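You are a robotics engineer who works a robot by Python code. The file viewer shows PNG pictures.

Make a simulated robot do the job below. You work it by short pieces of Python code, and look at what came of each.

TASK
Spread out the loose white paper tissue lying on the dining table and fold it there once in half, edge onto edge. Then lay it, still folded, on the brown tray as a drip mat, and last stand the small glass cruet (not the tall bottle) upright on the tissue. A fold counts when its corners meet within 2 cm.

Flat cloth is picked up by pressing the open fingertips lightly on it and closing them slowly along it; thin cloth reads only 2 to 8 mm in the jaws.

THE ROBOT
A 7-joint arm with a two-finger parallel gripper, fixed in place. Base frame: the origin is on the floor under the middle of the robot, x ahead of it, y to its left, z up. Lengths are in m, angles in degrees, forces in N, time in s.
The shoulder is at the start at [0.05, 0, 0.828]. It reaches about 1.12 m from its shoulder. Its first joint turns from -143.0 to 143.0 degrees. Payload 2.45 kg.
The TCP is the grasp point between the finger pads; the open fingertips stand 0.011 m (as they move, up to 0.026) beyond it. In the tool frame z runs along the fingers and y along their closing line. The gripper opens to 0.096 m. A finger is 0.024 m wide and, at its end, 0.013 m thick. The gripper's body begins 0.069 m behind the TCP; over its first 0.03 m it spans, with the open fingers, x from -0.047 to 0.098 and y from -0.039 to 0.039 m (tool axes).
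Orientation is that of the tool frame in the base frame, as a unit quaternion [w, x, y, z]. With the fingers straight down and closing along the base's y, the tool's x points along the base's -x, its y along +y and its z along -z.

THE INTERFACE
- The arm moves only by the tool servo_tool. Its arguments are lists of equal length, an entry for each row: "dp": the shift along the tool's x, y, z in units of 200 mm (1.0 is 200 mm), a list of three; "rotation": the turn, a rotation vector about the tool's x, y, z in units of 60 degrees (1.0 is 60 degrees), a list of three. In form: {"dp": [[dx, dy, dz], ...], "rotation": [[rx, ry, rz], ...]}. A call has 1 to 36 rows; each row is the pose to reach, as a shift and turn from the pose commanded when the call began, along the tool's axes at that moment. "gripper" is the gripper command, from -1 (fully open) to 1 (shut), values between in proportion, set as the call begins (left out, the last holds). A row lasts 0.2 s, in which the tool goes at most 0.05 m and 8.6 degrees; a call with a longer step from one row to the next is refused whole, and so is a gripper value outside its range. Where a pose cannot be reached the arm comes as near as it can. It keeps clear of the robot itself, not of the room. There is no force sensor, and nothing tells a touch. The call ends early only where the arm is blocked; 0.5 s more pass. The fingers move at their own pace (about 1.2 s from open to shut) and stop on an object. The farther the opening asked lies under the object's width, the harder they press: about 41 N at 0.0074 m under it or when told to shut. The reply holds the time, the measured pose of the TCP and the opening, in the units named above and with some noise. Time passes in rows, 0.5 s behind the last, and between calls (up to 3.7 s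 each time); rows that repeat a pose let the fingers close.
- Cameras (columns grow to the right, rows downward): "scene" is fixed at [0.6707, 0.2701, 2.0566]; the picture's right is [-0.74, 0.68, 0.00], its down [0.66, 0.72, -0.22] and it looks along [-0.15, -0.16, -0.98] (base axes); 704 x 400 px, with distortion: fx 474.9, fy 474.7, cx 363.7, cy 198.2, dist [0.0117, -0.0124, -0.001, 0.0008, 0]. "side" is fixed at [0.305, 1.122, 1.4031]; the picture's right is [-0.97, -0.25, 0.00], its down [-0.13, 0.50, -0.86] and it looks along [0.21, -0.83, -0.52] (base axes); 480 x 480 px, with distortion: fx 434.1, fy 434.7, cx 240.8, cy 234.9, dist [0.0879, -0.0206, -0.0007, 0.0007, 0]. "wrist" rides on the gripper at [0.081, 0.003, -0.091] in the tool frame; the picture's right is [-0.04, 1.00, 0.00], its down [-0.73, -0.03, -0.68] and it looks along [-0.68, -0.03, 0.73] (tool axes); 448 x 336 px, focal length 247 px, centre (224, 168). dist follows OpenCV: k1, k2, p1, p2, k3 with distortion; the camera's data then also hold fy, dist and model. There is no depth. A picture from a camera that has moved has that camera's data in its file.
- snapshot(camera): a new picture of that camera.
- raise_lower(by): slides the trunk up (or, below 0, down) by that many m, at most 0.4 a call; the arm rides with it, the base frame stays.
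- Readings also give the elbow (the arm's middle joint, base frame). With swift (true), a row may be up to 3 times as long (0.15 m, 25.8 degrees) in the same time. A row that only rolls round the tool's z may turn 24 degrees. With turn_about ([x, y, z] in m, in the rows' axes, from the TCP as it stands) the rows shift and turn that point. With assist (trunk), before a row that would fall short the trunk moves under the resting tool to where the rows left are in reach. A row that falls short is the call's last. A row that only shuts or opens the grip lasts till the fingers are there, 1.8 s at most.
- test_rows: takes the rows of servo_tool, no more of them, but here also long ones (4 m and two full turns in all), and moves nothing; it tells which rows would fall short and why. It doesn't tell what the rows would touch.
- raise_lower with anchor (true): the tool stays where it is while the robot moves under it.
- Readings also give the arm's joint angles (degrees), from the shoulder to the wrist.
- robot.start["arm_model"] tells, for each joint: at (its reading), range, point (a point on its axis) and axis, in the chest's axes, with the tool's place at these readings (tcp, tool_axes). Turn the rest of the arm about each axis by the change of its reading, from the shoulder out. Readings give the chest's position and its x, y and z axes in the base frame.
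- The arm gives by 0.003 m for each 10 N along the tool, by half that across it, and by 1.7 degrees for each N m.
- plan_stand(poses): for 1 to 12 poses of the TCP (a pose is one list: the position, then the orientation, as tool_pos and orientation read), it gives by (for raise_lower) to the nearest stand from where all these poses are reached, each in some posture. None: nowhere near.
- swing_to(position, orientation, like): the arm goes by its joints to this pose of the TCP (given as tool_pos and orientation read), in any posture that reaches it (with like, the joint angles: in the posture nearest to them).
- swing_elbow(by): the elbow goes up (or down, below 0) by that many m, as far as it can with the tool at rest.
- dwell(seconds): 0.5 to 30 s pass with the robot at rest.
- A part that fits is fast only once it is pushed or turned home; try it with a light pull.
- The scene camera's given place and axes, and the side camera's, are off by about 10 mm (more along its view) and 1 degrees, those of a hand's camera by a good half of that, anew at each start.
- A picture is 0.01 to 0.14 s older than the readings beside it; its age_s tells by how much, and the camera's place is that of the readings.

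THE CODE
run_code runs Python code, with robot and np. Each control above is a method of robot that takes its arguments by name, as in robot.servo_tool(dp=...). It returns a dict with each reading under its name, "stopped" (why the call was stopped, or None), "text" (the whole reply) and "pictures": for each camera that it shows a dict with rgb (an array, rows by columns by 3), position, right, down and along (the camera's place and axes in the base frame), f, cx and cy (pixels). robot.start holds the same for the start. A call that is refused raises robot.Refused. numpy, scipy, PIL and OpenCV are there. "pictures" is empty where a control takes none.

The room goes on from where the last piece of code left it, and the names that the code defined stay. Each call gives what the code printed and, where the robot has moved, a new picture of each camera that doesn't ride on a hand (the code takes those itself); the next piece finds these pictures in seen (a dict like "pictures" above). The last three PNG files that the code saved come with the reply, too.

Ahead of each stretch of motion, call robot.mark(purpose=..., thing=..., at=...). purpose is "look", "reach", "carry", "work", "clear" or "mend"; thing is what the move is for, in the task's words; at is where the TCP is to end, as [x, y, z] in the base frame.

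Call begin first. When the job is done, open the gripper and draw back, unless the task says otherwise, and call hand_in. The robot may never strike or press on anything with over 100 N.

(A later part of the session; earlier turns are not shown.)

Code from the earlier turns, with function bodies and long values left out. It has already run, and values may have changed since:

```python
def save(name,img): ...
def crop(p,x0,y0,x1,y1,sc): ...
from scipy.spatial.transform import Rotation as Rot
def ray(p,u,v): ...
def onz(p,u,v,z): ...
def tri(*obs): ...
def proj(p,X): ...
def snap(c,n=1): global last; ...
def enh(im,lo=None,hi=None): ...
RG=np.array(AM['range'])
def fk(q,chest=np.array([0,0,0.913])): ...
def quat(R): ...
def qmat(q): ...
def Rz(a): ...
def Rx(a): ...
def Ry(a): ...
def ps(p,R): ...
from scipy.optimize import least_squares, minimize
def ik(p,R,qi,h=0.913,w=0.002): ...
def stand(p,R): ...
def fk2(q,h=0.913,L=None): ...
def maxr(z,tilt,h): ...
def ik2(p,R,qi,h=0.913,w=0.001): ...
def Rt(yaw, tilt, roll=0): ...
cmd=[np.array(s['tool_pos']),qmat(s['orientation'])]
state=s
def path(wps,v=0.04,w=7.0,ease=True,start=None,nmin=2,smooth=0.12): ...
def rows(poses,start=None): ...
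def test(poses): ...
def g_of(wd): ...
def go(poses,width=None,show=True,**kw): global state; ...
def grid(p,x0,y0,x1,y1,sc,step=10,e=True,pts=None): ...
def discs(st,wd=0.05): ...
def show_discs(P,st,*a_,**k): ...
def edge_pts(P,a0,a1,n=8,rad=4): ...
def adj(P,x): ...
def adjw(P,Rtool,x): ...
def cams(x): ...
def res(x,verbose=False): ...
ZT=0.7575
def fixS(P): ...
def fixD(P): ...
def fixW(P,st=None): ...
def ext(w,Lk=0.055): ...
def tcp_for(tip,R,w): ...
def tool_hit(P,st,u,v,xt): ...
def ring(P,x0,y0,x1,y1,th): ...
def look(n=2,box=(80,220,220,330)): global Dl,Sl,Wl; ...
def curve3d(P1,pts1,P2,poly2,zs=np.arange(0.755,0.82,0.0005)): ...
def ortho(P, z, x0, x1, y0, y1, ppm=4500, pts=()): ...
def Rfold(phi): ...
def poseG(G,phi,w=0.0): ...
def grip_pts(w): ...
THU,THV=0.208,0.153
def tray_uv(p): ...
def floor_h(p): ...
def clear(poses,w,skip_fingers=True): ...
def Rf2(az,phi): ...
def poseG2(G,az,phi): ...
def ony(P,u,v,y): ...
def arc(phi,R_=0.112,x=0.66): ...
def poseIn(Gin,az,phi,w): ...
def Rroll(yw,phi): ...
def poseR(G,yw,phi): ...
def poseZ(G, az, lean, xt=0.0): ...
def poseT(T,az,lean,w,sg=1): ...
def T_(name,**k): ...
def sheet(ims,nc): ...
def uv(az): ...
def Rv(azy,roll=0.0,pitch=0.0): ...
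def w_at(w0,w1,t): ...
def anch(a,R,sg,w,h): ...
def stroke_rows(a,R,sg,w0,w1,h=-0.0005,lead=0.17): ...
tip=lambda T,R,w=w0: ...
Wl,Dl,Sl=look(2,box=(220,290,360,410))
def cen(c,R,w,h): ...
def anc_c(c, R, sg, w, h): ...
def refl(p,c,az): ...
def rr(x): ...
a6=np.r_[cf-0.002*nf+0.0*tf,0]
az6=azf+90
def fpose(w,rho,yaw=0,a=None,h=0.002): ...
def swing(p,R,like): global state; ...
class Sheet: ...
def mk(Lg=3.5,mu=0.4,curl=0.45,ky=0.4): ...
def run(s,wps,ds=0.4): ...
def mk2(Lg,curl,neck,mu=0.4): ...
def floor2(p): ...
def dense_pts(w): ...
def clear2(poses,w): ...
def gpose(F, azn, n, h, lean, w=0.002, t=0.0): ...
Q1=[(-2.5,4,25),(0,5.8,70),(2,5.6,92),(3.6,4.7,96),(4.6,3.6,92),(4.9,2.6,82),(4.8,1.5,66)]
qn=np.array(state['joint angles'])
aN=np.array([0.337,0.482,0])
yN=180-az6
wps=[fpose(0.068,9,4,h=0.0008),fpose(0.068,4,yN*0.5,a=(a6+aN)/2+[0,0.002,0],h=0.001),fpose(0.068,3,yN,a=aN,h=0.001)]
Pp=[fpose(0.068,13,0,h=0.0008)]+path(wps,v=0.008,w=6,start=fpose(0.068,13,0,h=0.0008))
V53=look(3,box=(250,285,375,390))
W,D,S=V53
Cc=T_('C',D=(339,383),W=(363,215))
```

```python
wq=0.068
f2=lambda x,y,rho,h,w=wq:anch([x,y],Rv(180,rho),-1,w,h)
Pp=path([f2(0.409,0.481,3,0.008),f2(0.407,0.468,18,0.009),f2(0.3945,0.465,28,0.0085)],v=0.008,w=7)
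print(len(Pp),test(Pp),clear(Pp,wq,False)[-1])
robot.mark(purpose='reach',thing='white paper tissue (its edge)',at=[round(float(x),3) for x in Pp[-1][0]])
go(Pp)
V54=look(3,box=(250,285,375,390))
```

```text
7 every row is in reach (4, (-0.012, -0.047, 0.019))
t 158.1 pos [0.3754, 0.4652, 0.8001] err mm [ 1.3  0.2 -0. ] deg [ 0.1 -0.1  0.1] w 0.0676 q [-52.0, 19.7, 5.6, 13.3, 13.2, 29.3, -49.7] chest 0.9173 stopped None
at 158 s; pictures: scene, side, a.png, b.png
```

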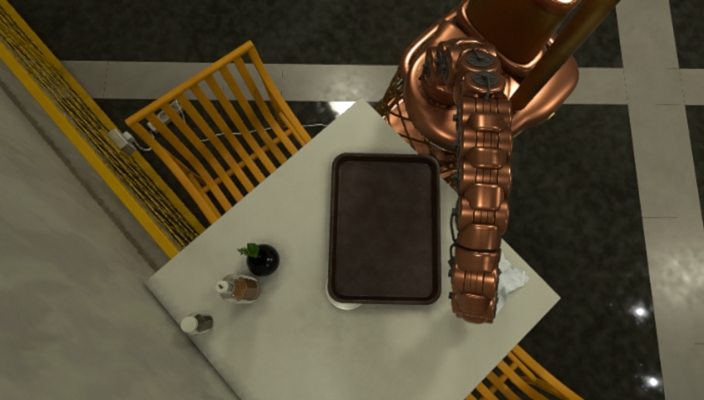

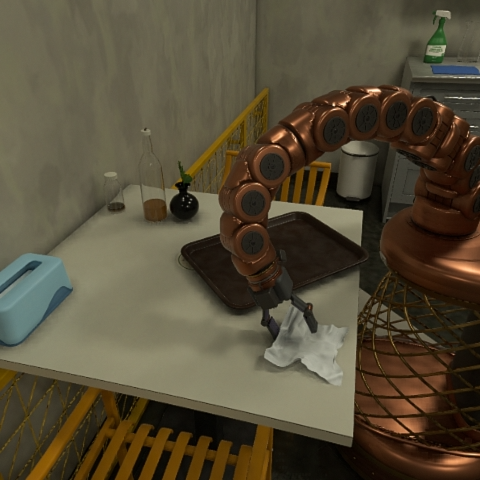

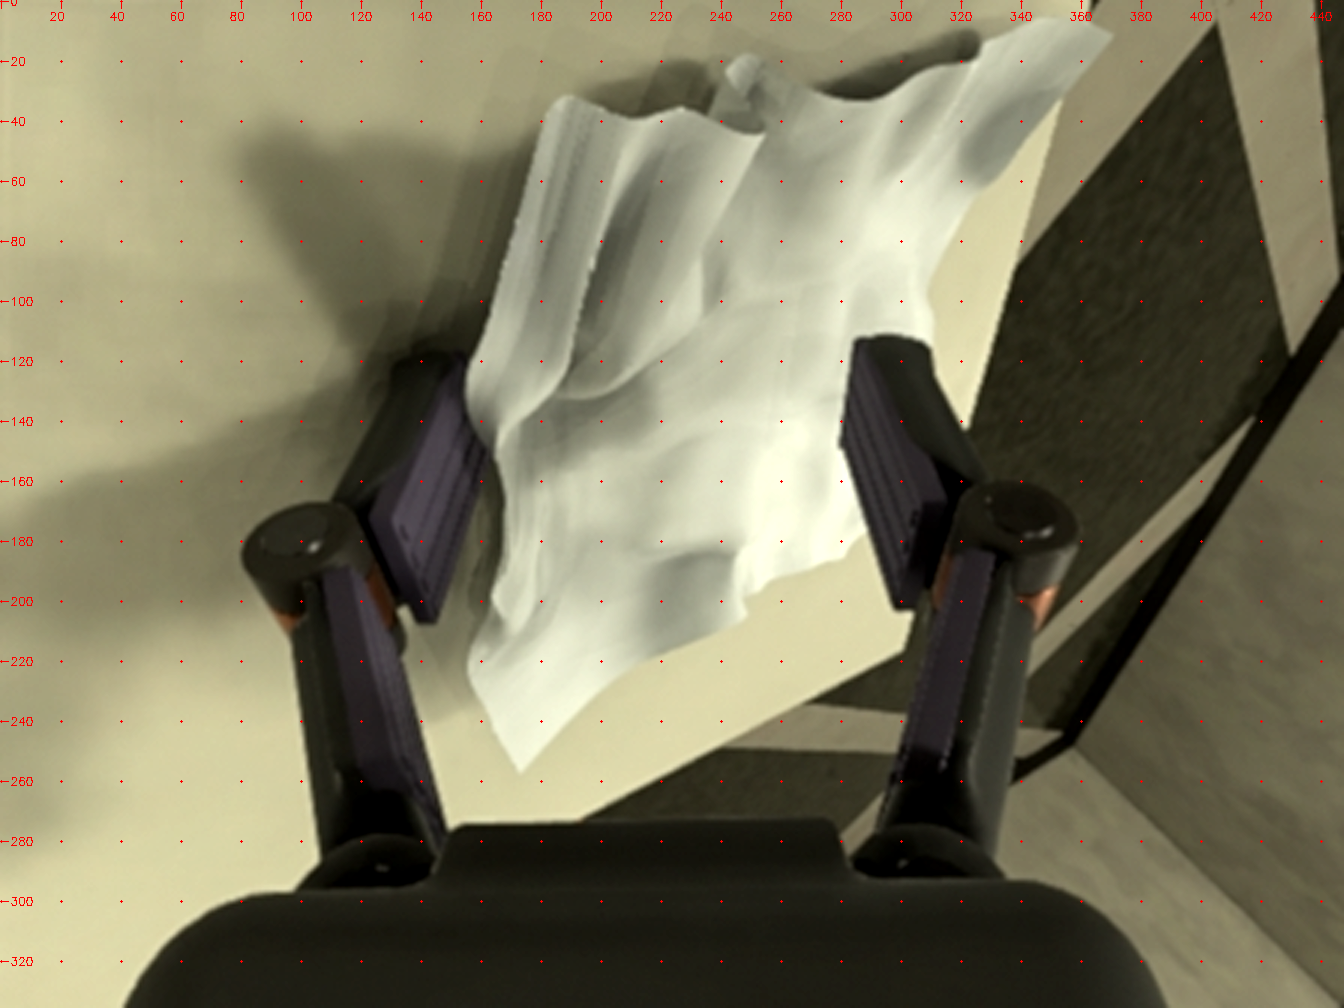

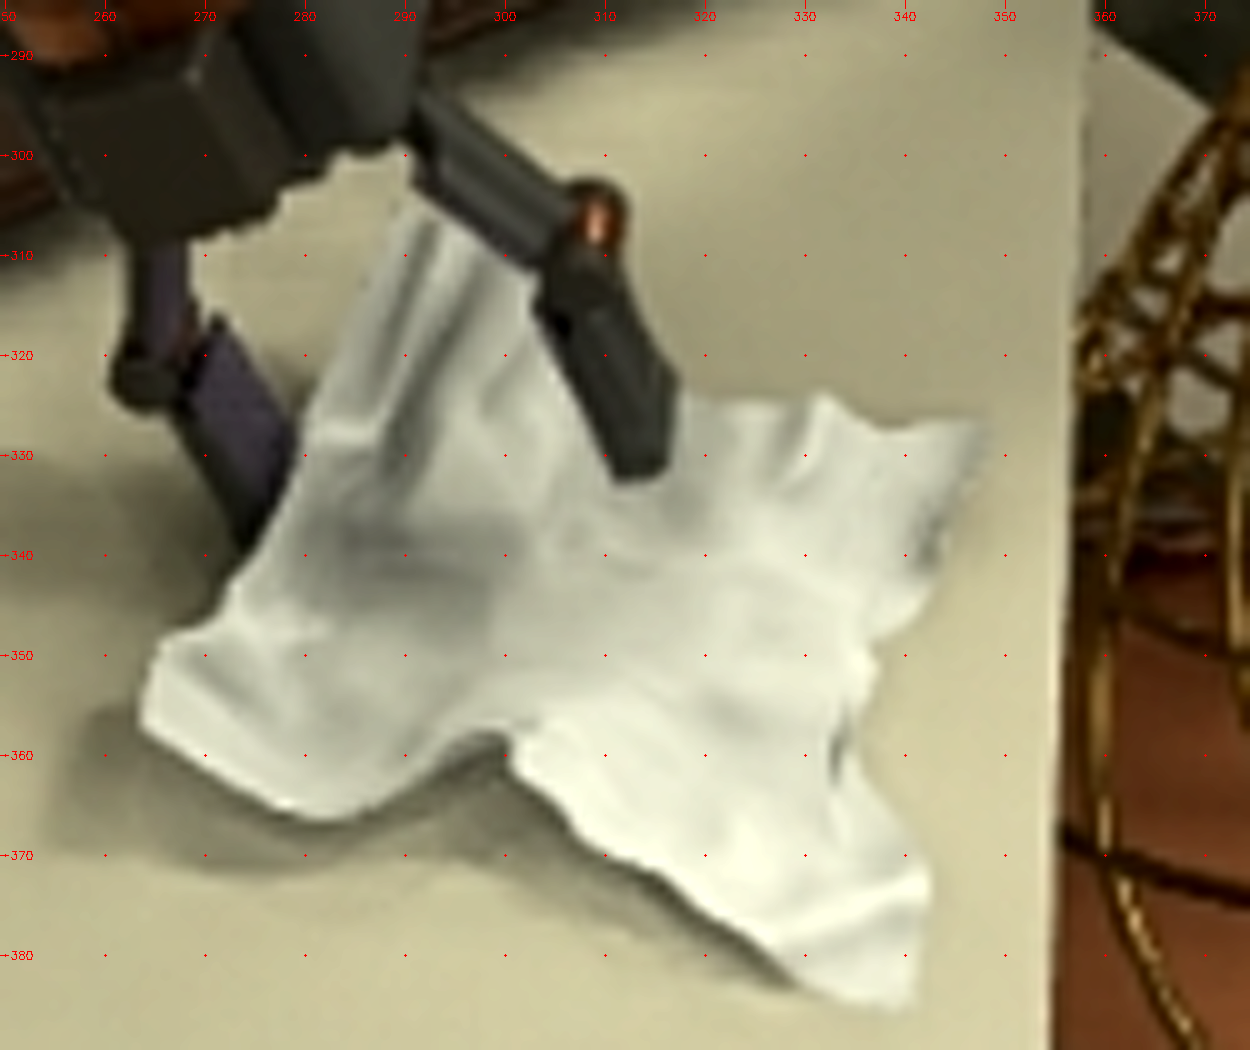

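```python
W,D,S=V54
def isect(P1,pts1,P2,poly2):
    # 3D points: rays of P1 through pts1 met with the polyline poly2 in P2
    poly2=np.array(poly2,float);dense=np.vstack([np.linspace(poly2[i],poly2[i+1],30) for i in range(len(poly2)-1)])
    out=[]
    for u,v in pts1:
        best=min(((tri((P1,u,v),(P2,a,b))) for a,b in dense),key=lambda t:t[1][0])
        out.append(best)
    return out
edW=[(186,32),(180,45),(172,75),(164,100),(158,117),(155,130),(159,141),(165,149),(168,165),(167,185),(164,200),(156,222),(173,257)]
edD=[(290.5,303),(286,312),(282,322),(279.5,328),(278.5,334),(275,340),(272,344),(271,347),(266,349),(263.5,357)]
for (x,r),w_ in zip(isect(W,edW,D,edD),edW):
    tl=(x-np.array(state['tool_pos']))@cmd[1]
    print(w_,x.round(4),'h',round((x[2]-ZT)*1000),round(r[0]*1000,1),'tool x,y,depth',(tl[:2]*1000).round(0),round((ext(wq)-tl[2])*1000))
```

```text
(186, 32) [0.3856 0.4068 0.8025] h 45 0.1 tool x,y,depth [58. -8.] 27
(180, 45) [0.3871 0.4111 0.7997] h 42 0.0 tool x,y,depth [ 54. -11.] 26
(172, 75) [0.3902 0.4221 0.7947] h 37 0.1 tool x,y,depth [ 43. -16.] 23
(164, 100) [0.3935 0.4346 0.7873] h 30 0.1 tool x,y,depth [ 31. -22.] 18
(158, 117) [0.3962 0.4456 0.7801] h 23 0.0 tool x,y,depth [ 20. -28.] 13
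(155, 130) [0.3983 0.4549 0.7755] h 18 0.0 tool x,y,depth [ 10. -32.] 10
(159, 141) [0.3982 0.4601 0.778 ] h 20 0.0 tool x,y,depth [  5. -31.] 12
(165, 149) [0.3971 0.4623 0.783 ] h 25 0.0 tool x,y,depth [  3. -27.] 16
(168, 165) [0.3971 0.4753 0.7803] h 23 0.0 tool x,y,depth [-10. -28.] 13
(167, 185) [0.4001 0.4922 0.7776] h 20 0.0 tool x,y,depth [-27. -32.] 12
(164, 200) [0.4042 0.505  0.7763] h 19 0.0 tool x,y,depth [-40. -37.] 13
(156, 222) [0.4133 0.5224 0.7762] h 19 0.0 tool x,y,depth [-57. -45.] 17
(173, 257) [0.411  0.5483 0.7904] h 33 0.0 tool x,y,depth [-83. -36.] 29
at 158 s; pictures: none, as the robot has not moved
```

```python
Pp=[]
for k in range(1,5):
    w=w_at(0.068,0.0016,0.2*k+0.17);Pp.append(f2(0.3935-0.0008*k,0.465,26,0.0072,w))
robot.mark(purpose='reach',thing='white paper tissue (grip its edge)',at=[round(float(x),3) for x in Pp[-1][0]])
go(Pp,gripper=1.0)
V55=look(3,box=(250,285,375,390))
```

```text
t 159.5 pos [0.4012, 0.4651, 0.7875] err mm [ 0.6  0.1 -0.2] deg [-0.1  0.3  0.3] w 0.006 q [-50.9, 20.8, 5.4, 12.0, 12.2, 29.7, -50.4] chest 0.9172 stopped None
at 160 s; pictures: scene, side, a.png, b.png
```

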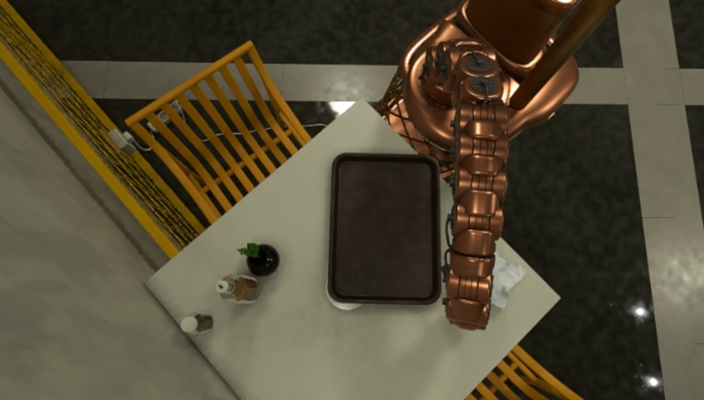

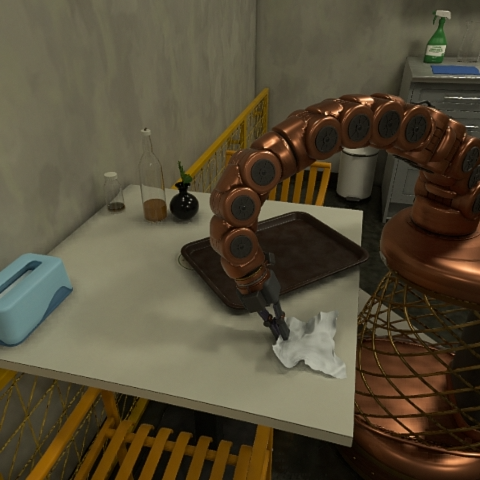

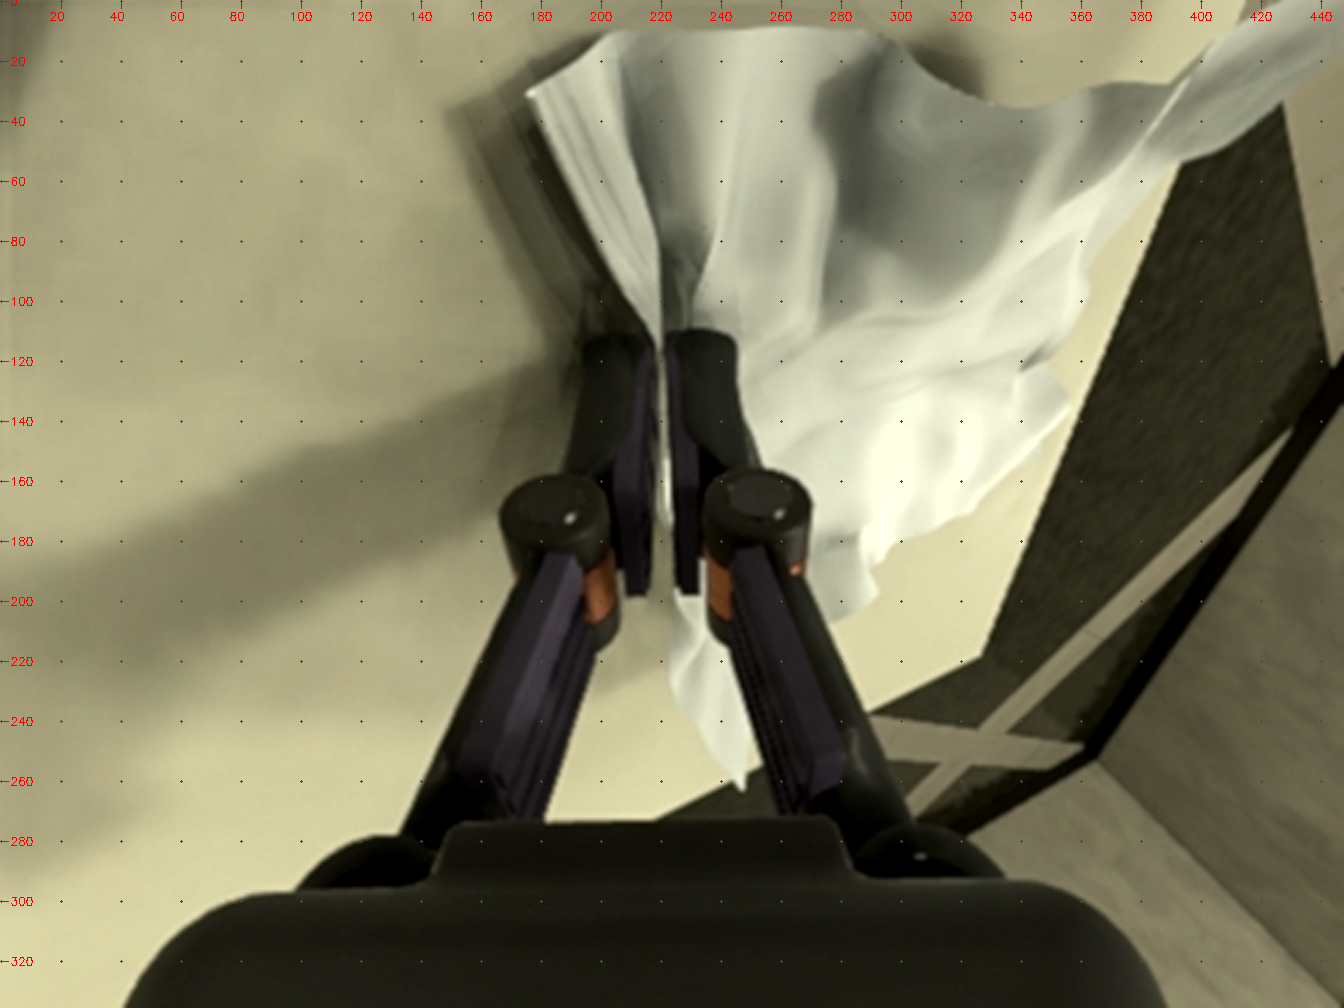

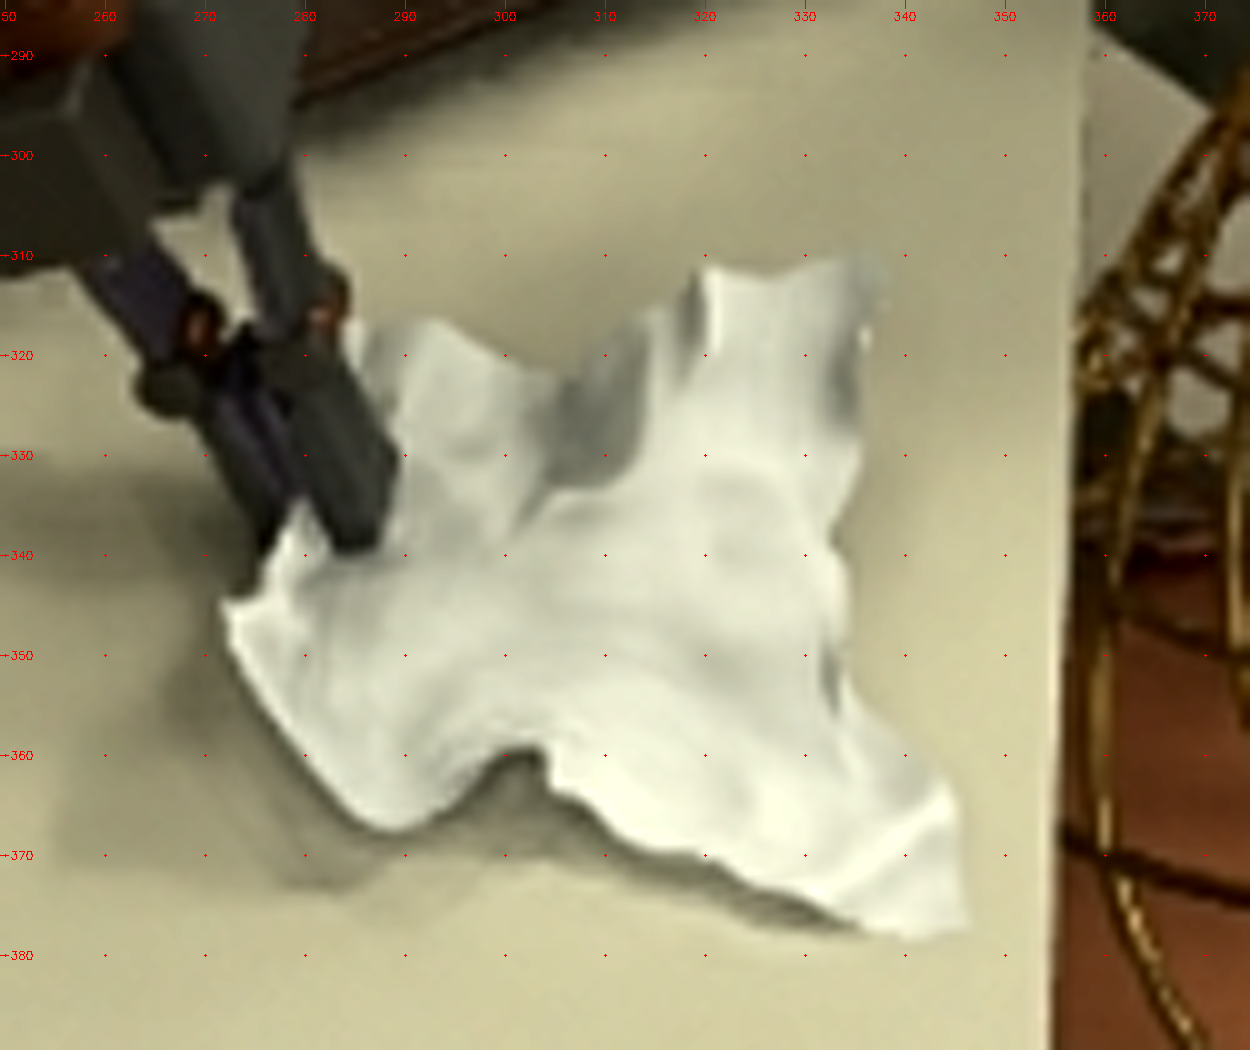

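```python
W,D,S=V55
print(last['width'],last['tool_pos'])
Cc=onz(D,346,378,ZT+0.005);print('C',Cc)
for h in (0.015,0.02,0.025,0.03):print('D',onz(D,337.5,310,ZT+h))
B=T_('B',D=(272,344.5),W=(247,263))
for h in (0.01,0.02,0.03):print('A',onz(W,175,31,ZT+h))
T_('CDmid',D=(332.5,338),W=(360,92))
T_('Carch',D=(344,362),W=(356,136))
T_('BChump',D=(303,360),W=(292,198))
T_('ADarch',D=(320,311),W=(388,27))
save('c.png',grid(S,470,250,550,320,14))
```

```text
Traceback (most recent call last):
  File "code112", line 2, in <module>
    print(last['width'],last['tool_pos'])
          ~~~~^^^^^^^^^
KeyError: 'width'
at 160 s; pictures: none, as the robot has not moved
```

```python
Cc=onz(D,346,378,ZT+0.005);print('C',Cc)
for h in (0.015,0.02,0.025,0.03):print('D',onz(D,337.5,310,ZT+h))
B=T_('B',D=(272,344.5),W=(247,263))
for h in (0.01,0.02,0.03):print('A',onz(W,175,31,ZT+h))
T_('CDmid',D=(332.5,338),W=(360,92))
T_('Carch',D=(344,362),W=(356,136))
T_('BChump',D=(303,360),W=(292,198))
T_('ADarch',D=(320,311),W=(388,27))
save('c.png',grid(S,470,250,550,320,14))
```

```text
C [0.2608 0.5403 0.7625]
D [0.2883 0.3676 0.7725]
D [0.2884 0.3736 0.7775]
D [0.2885 0.3797 0.7825]
D [0.2886 0.3857 0.7875]
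B [0.3973 0.5406 0.8098] h 52 [1.7 1.7]
A [0.4081 0.4116 0.7675]
A [0.411  0.4091 0.7775]
A [0.4138 0.4067 0.7875]
CDmid [0.2929 0.461  0.7765] h 19 [1.1 1.1]
Carch [0.2671 0.5097 0.7689] h 11 [0.6 0.6]
BChump [0.3397 0.5362 0.7818] h 24 [0.9 0.9]
ADarch [0.324  0.4145 0.7996] h 42 [1.3 1.3]
at 160 s; pictures: c.png
```

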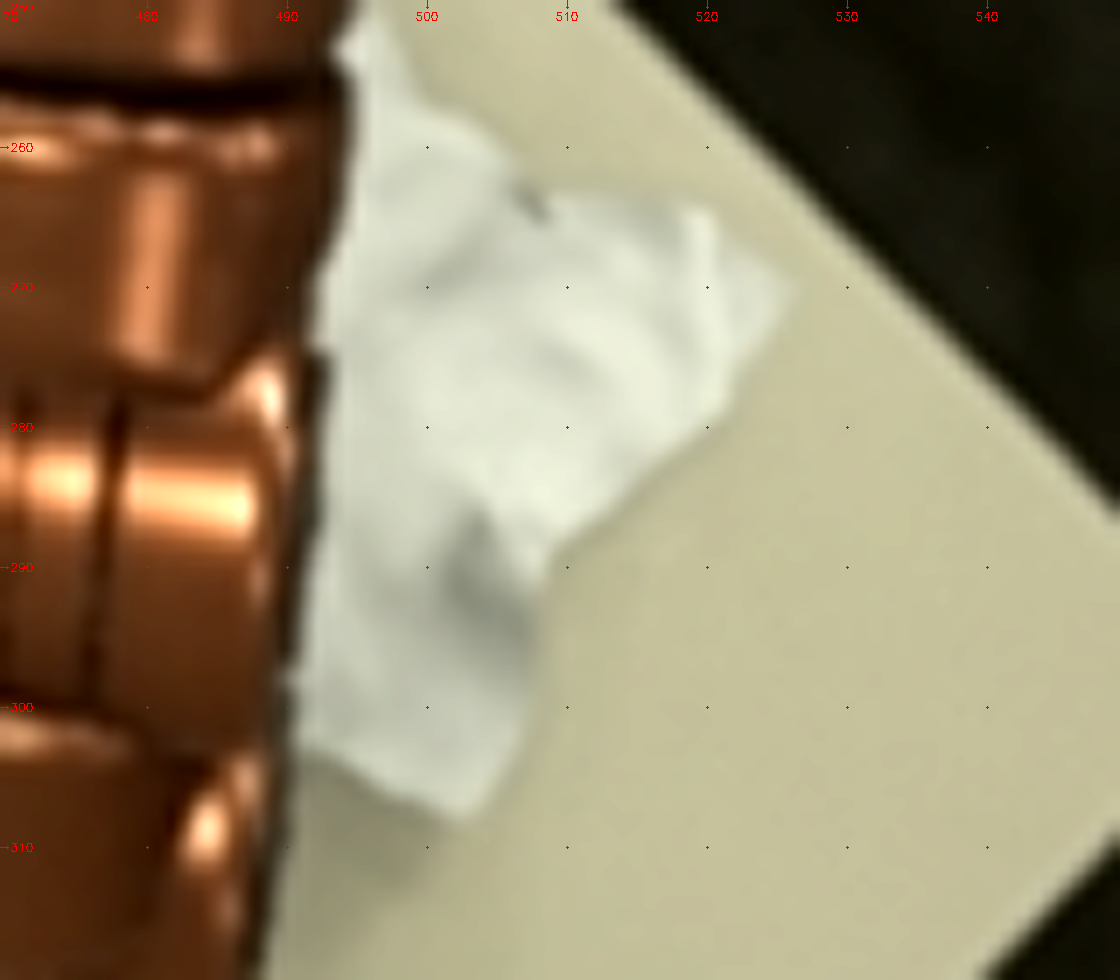

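```python
F7=(0.340,0.465)
gp=lambda n,h,l,azn=180,t=0.0,F=None:gpose(F7 if F is None else F,azn,n/100,h/100,l,t=t/100)
wps=[gp(-4.3,2.4,-5),gp(-2.8,4.3,25),gp(0,6.2,68,181)]
Pp=path(wps,v=0.012,w=8.3)
rest=path([gp(2.2,6.0,92,182),gp(4.0,5.0,96,182),gp(5.1,3.8,92,182),gp(5.5,2.7,82,182),gp(5.5,1.6,66,182)],v=0.01,w=8,start=Pp[-1])
print(len(Pp),test(Pp+rest),clear2(Pp+rest,0.002))
robot.mark(purpose='work',thing='white paper tissue (fold edge onto edge)',at=[round(float(x),3) for x in rest[-1][0]])
go(Pp)
V56=look(3,box=(265,280,385,390))
save('c.png',grid(Sl,450,220,560,325,10))
```

```text
14 would fall short: row 17, 18, 19, 20, 21, 22, 23, 24, 25, 26 (row 17: the arm would meet the robot's body; short by 0.007 m and 6.0 degrees; the last pose is in reach with the trunk moved by -0.05 m; with assist the robot looks for a place from which the rows are in reach) [6, 12, 20, 27, 32, 35, 38, 40, 41, 43, 45, 47, 49, 50, 49, 49, 43, 32, 26, 21, 18, 14, 11, 8, 5, 4]
t 165.5 pos [0.3154, 0.464, 0.8284] err mm [-1.2 -0.6 -0.5] deg [-0.2 -0.1 -0.1] w 0.0016 q [-86.2, 15.7, -8.3, 28.6, -71.5, 20.4, 68.4] chest 0.9178 stopped None
at 166 s; pictures: scene, side, a.png, b.png, c.png
```

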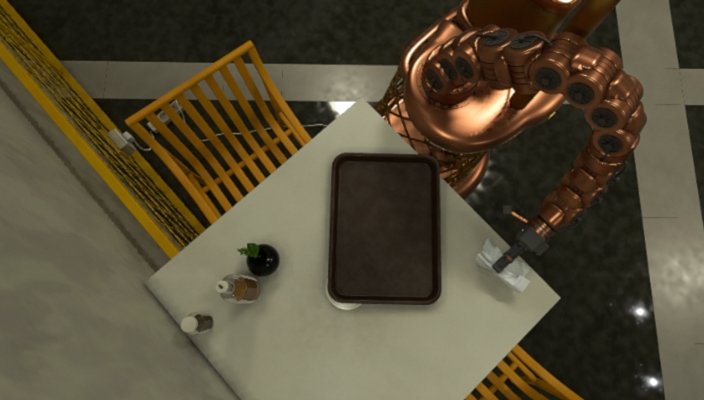

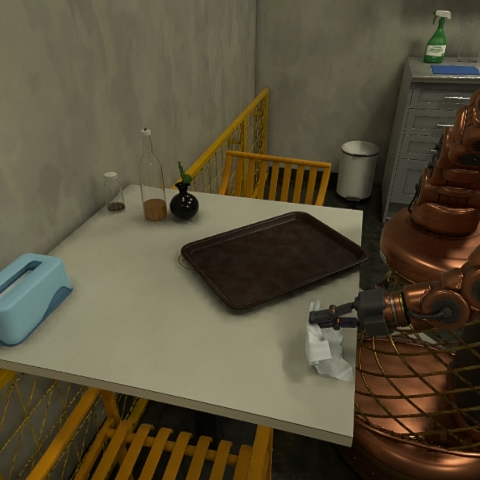

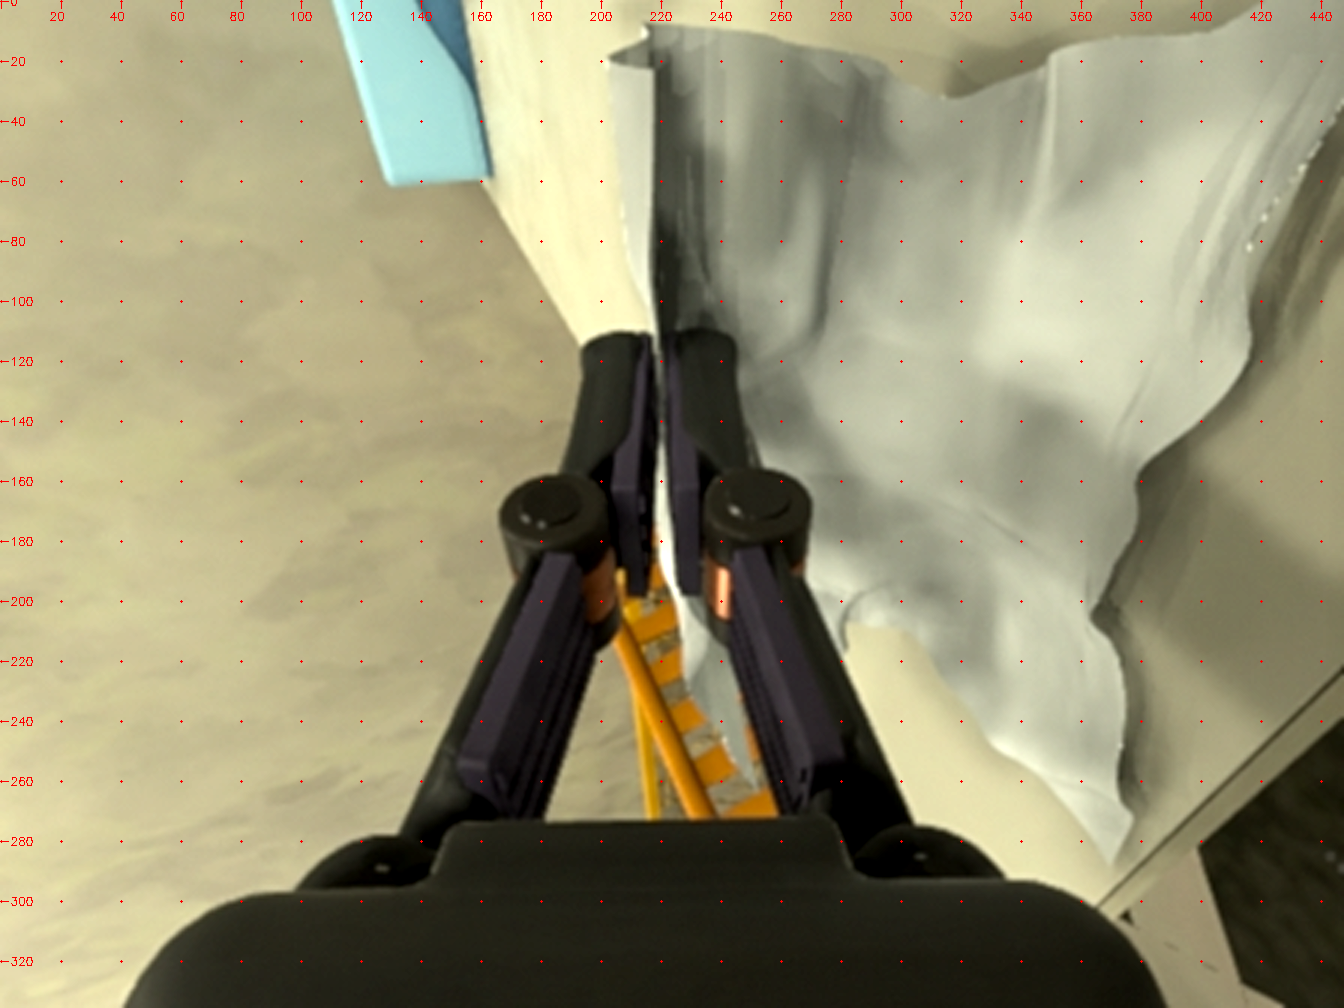

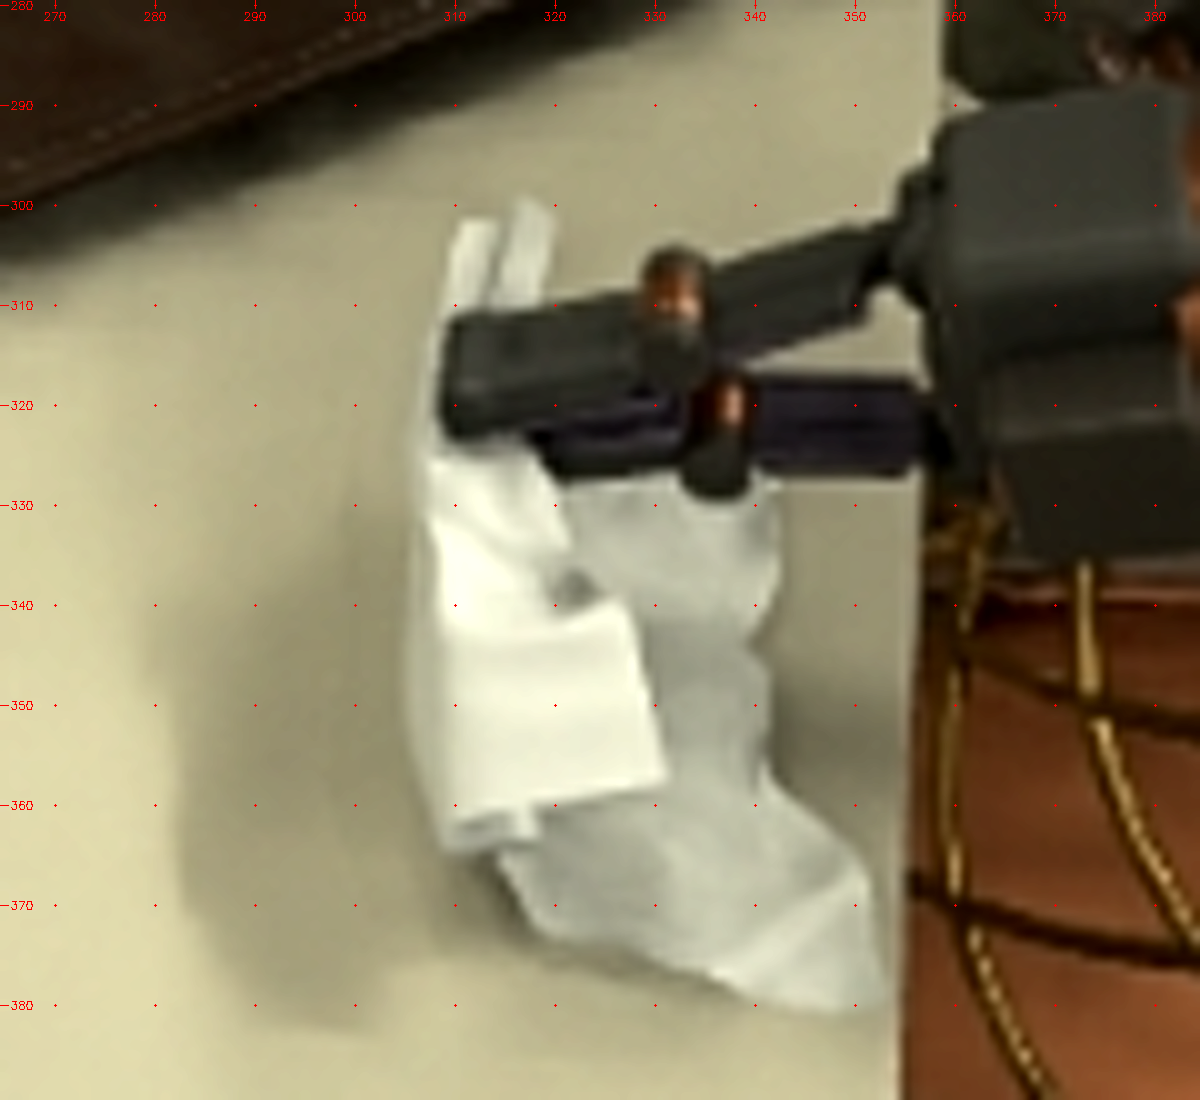

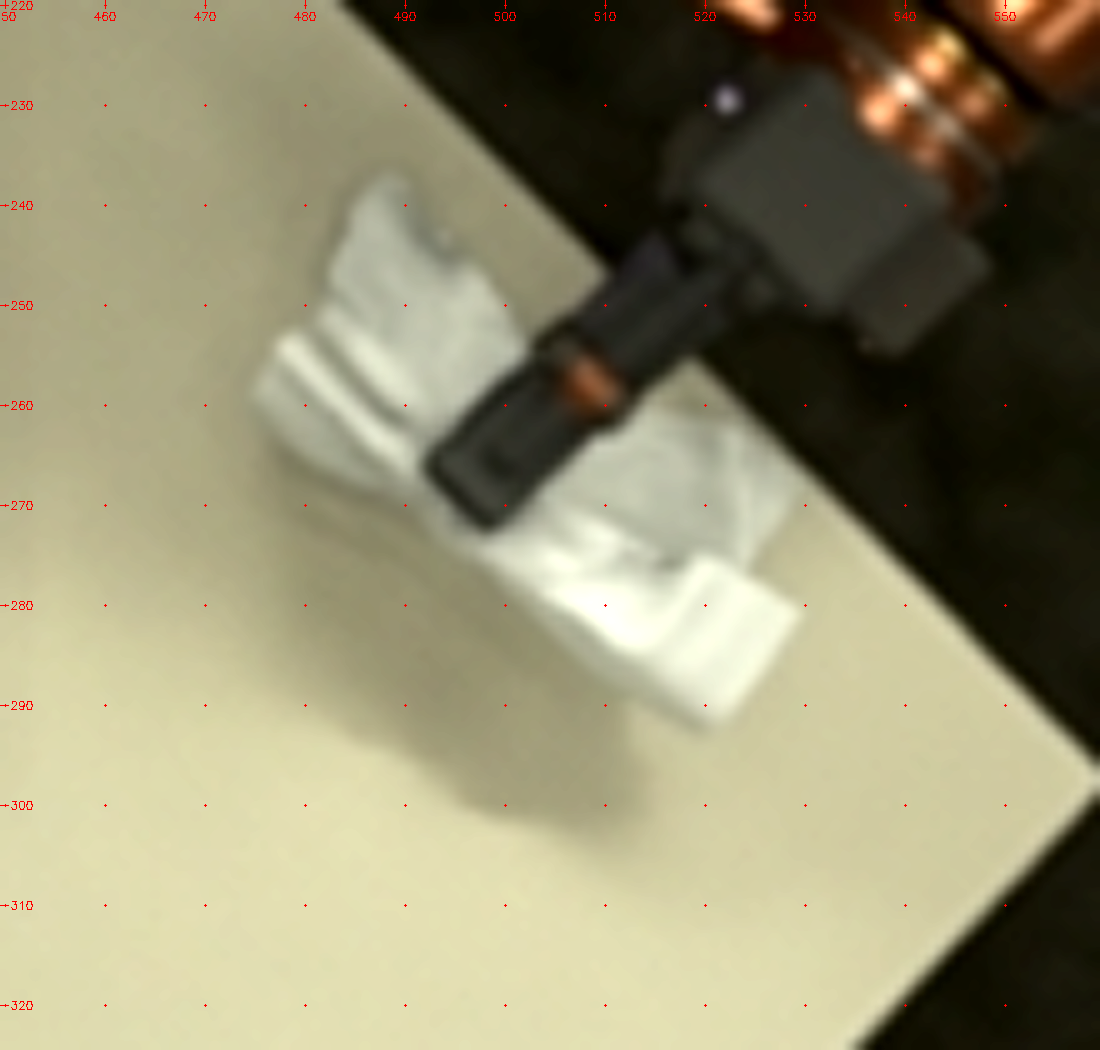

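```python
W,D,S=V56
B=T_('B',D=(331,357.5),S=(529.5,280.5),W=(252,263))
Cc=T_('C',D=(353,380),W=(371,288))
A=T_('A',D=(317,299),W=(203,18),S=(481,251))
for h in (0.01,0.02,0.03):print('D',onz(S,488.5,236.5,ZT+h))
print(state['text'])
def restp(azn=181,lmax=96,F=None):
    return path([gp(2.2,6.0,min(92,lmax),azn,F=F),gp(4.0,5.0,lmax,azn,F=F),gp(5.3,3.8,min(92,lmax),azn,F=F),gp(6.0,2.7,82,azn,F=F),gp(6.0,1.6,68,azn,F=F)],v=0.01,w=8)
for azn in (165,173,181,195):
    for lmax in (85,96):
        print(azn,lmax,test(restp(azn,lmax))[:330])
print(test(restp(181,96,(0.36,0.50)))[:300])
```

```text
B [0.2929 0.5485 0.8161] h 59 [2.  1.  1.8]
C [0.249  0.5402 0.7613] h 4 [0.7 0.7]
A [0.3328 0.4078 0.8262] h 69 [1.  1.2 1.4]
D [0.2733 0.3982 0.7675]
D [0.2764 0.3974 0.7775]
D [0.2794 0.3965 0.7875]
time_s: 165.5
tool_pos: [0.3154, 0.464, 0.8284]
orientation: [-0.398, 0.591, -0.58, 0.394]
width: 0.0016
joint angles: [-86.2, 15.7, -8.3, 28.6, -71.5, 20.4, 68.4]
elbow: [0.0171, 0.3892, 1.1358]
joints allow a turn about the tool's z of: [0.0, -240.0]
trunk travel left (down, up): [-0.493, 0.147]
chest position: [0.0005, 0.0001, 0.9178]
chest axes: [[1.0, -0.0001, 0.0001], [0.0001, 1.0, -0.0004], [-0.0001, 0.0004, 1.0]]
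165 85 every row is in reach
165 96 every row is in reach
173 85 would fall short: row 10, 11, 12 (row 10: the arm would meet the robot's body; short by 0.002 m and 3.0 degrees; the last pose is in reach with the trunk moved by 0.05 m; with assist the robot looks for a place from which the rows are in reach)
173 96 would fall short: row 11, 12 (row 11: the arm would meet the robot's body; short by 0.003 m and 7.0 degrees; the last pose is in reach with the trunk moved by 0.05 m; with assist the robot looks for a place from which the rows are in reach)
181 85 would fall short: row 3, 4, 5, 6, 7, 8, 9, 10, 11, 12 (row 3: the arm would meet the robot's body; short by 0.008 m and 6.0 degrees; the last pose is in reach with the trunk moved by 0.1 m; with assist the robot looks for a place from which the rows are in reach)
181 96 would fall short: row 3, 4, 5, 6, 7, 8, 9, 10, 11, 12 (row 3: the arm would meet the robot's body; short by 0.008 m and 7.0 degrees; the last pose is in reach with the trunk moved by 0.1 m; with assist the robot looks for a place from which the rows are in reach)
195 85 would fall short: row 7, 8, 9 (row 7: the arm would meet the robot's body; short by 0.008 m and 0.0 degrees; another posture of the arm reaches the last pose; with assist the robot looks for a place from which the rows are in reach)
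195 96 would fall short: row 5, 6, 7, 8, 9, 10 (row 5: the arm would meet the robot's body; short by 0.008 m and 5.0 degrees; another posture of the arm reaches the last pose; with assist the robot looks for a place from which the rows are in reach)
every row is in reach
at 166 s; pictures: scene, side
```

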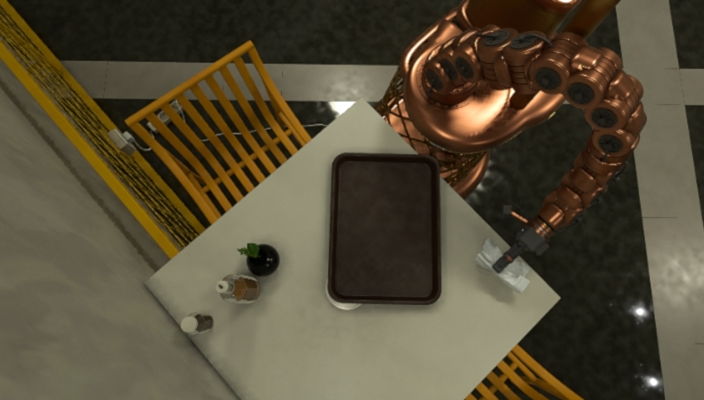

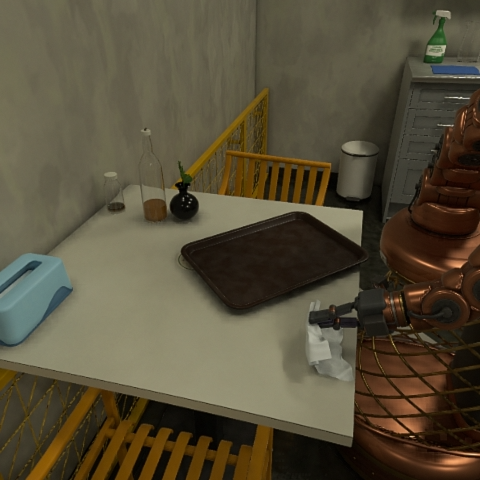

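```python
def ikq3(p,R,qi,q3,h):
    idx=[0,1,3,4,5,6]
    def f(x):
        q=np.array(qi,float);q[idx]=x;q[2]=q3;pp,RR,_,_=fk2(q,h)
        return np.r_[pp-p,0.3*Rot.from_matrix(RR@R.T).as_rotvec()]
    r=least_squares(f,np.clip(np.array(qi)[idx],RG[idx,0]+1e-3,RG[idx,1]-1e-3),bounds=(RG[idx,0],RG[idx,1]),x_scale=20)
    q=np.array(qi,float);q[idx]=r.x;q[2]=q3;return q,np.linalg.norm(r.fun)
qn=np.array(state['joint angles'])
print(fk2(qn,0.9178)[3].round(3))
for pose in (cmd,gp(4,5,96,181),gp(6,2.7,82,181)):
    q=qn.copy()
    for q3 in (0,-8,-16,-24,-30,-35):
        q,e=ikq3(pose[0],pose[1],q,q3,0.9178);_,_,pts,key=fk2(q,0.9178)
        print(q.round(0),round(e,4),'elbow',key[2].round(3),'min x of first links',pts[:7,0].min().round(3))
```

```text
[[0.054 0.055 1.044]
 [0.05  0.157 1.138]
 [0.016 0.391 1.134]
 [0.026 0.414 1.068]
 [0.12  0.46  0.906]
 [0.175 0.461 0.884]]
[-91.  15.   0.  29. -83.  23.  70.] 0.0 elbow [0.045 0.392 1.142] min x of first links 0.046
[-86.  16.  -8.  29. -72.  20.  68.] 0.0 elbow [0.018 0.391 1.136] min x of first links 0.022
[-81.  16. -16.  28. -59.  18.  64.] 0.0 elbow [-0.006  0.385  1.124] min x of first links 0.001
[-76.  15. -24.  28. -45.  16.  57.] 0.0 elbow [-0.026  0.374  1.109] min x of first links -0.017
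[-72.  15. -30.  27. -32.  15.  50.] 0.0 elbow [-0.037  0.363  1.096] min x of first links -0.027
[-68.  14. -35.  26. -21.  15.  43.] 0.0 elbow [-0.044  0.352  1.084] min x of first links -0.033
[-101.   23.    0.   26.  -81.   32.   83.] 0.0 elbow [-0.031  0.432  1.003] min x of first links -0.013
[-94.  23.  -8.  26. -72.  31.  82.] 0.0 elbow [-0.044  0.427  0.999] min x of first links -0.021
[-88.  23. -16.  25. -63.  30.  80.] 0.0 elbow [-0.055  0.417  0.994] min x of first links -0.026
[-80.  23. -24.  24. -54.  29.  76.] 0.0 elbow [-0.061  0.402  0.988] min x of first links -0.027
[-75.  23. -30.  24. -48.  29.  72.] 0.0 elbow [-0.062  0.389  0.984] min x of first links -0.023
[-69.  22. -35.  23. -43.  29.  69.] 0.0 elbow [-0.059  0.377  0.98 ] min x of first links -0.017
[-102.   21.    0.   27.  -78.   28.   80.] 0.0 elbow [-0.037  0.42   1.049] min x of first links -0.015
[-96.  21.  -8.  27. -68.  26.  78.] 0.0 elbow [-0.054  0.414  1.044] min x of first links -0.029
[-90.  21. -16.  26. -58.  25.  75.] 0.0 elbow [-0.069  0.404  1.037] min x of first links -0.04
[-84.  20. -24.  26. -47.  24.  70.] 0.0 elbow [-0.079  0.389  1.028] min x of first links -0.046
[-79.  20. -30.  25. -38.  23.  66.] 0.0 elbow [-0.083  0.375  1.021] min x of first links -0.046
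[-74.  20. -35.  24. -32.  23.  62.] 0.0 elbow [-0.084  0.362  1.015] min x of first links -0.044
at 166 s; pictures: none, as the robot has not moved
```

```python
r=robot.raise_lower(by=0.11,anchor=True);state=r;print(r['text'])
def restp(azn=181,lmax=96,F=None):
    return path([gp(2.2,6.0,min(92,lmax),azn,-0.3,F),gp(4.0,5.0,lmax,azn,-0.6,F),gp(5.3,3.8,min(92,lmax),azn,-0.8,F),gp(6.0,2.7,82,azn,-1,F),gp(6.0,1.6,68,azn,-1,F)],v=0.01,w=8)
print(test(restp()))
```

```text
time_s: 168.4
tool_pos: [0.3155, 0.4652, 0.8272]
orientation: [-0.398, 0.592, -0.58, 0.393]
width: 0.0016
joint angles: [-86.4, 15.9, -7.9, 28.6, -72.2, 20.4, 69.2]
elbow: [0.0199, 0.3942, 1.1369]
out of reach, approached as far as the arm can: row 1
trunk travel left (down, up): [-0.498, 0.142]
chest position: [0.0002, -0.0003, 0.9222]
chest axes: [[1.0, 0.0, 0.0001], [0.0, 1.0, -0.0003], [-0.0001, 0.0003, 1.0]]
would fall short: row 3, 4, 5, 6, 7, 8, 9, 10, 11, 12 (row 3: the arm would meet the robot's body; short by 0.006 m and 6.0 degrees; the last pose is in reach with the trunk moved by 0.1 m; with assist the robot looks for a place from which the rows are in reach)
at 168 s; pictures: scene, side
```

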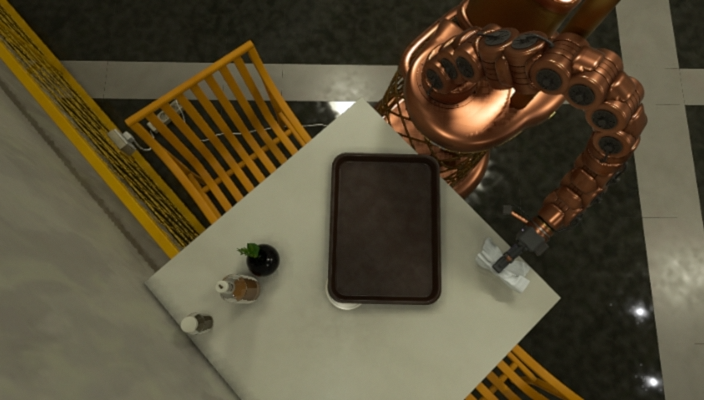

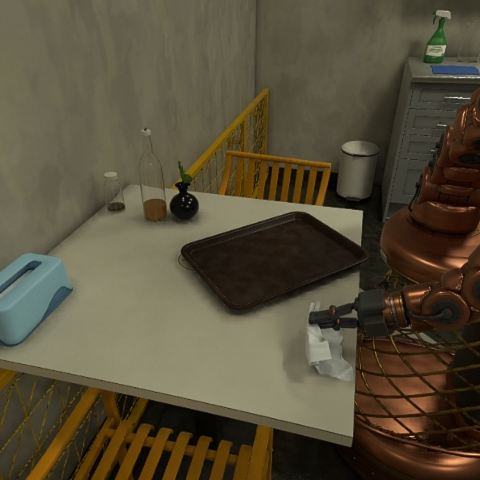

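```python
W,D,S=look(3)
print(state['text'])
def restp2(azn,lmax,F,az0=181):
    ks=[(2.2,6.0,min(92,lmax),-0.3),(4.0,5.0,lmax,-0.6),(5.3,3.8,min(92,lmax),-0.8),(6.0,2.7,82,-1),(6.0,1.6,68,-1)]
    return ks
for azn,F in [(181,(0.34,0.49)),(181,(0.34,0.51)),(181,(0.35,0.48)),(181,(0.36,0.465)),(181,(0.37,0.465)),(170,None),(168,None)]:
    print(azn,F,test(restp(azn,96,None if F is None else np.array(F)))[:300])
```

```text
time_s: 168.4
tool_pos: [0.3155, 0.4652, 0.8272]
orientation: [-0.398, 0.592, -0.58, 0.393]
width: 0.0016
joint angles: [-86.4, 15.9, -7.9, 28.6, -72.2, 20.4, 69.2]
elbow: [0.0199, 0.3942, 1.1369]
out of reach, approached as far as the arm can: row 1
trunk travel left (down, up): [-0.498, 0.142]
chest position: [0.0002, -0.0003, 0.9222]
chest axes: [[1.0, 0.0, 0.0001], [0.0, 1.0, -0.0003], [-0.0001, 0.0003, 1.0]]
181 (0.34, 0.49) would fall short: row 10, 11, 12, 13 (row 10: the arm would meet the robot's body; short by 0.007 m and 7.0 degrees; the last pose is in reach with the trunk moved by 0.05 m; with assist the robot looks for a place from which the rows are in reach)
181 (0.34, 0.51) would fall short: row 12, 13, 14 (row 12: the arm would meet the robot's body; short by 0.003 m and 7.0 degrees; the last pose is in reach with the trunk moved by 0.05 m; with assist the robot looks for a place from which the rows are in reach)
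181 (0.35, 0.48) would fall short: row 9, 10, 11, 12 (row 9: the arm would meet the robot's body; short by 0.007 m and 7.0 degrees; the last pose is in reach with the trunk moved by 0.05 m; with assist the robot looks for a place from which the rows are in reach)
181 (0.36, 0.465) would fall short: row 9, 10, 11, 12 (row 9: the arm would meet the robot's body; short by 0.008 m and 7.0 degrees; the last pose is in reach with the trunk moved by 0.05 m; with assist the robot looks for a place from which the rows are in reach)
181 (0.37, 0.465) would fall short: row 9, 10, 11, 12 (row 9: the arm would meet the robot's body; short by 0.003 m and 3.0 degrees; another posture of the arm reaches the last pose; with assist the robot looks for a place from which the rows are in reach)
170 None every row is in reach
168 None every row is in reach
at 168 s; pictures: scene, side, a.png, b.png
```

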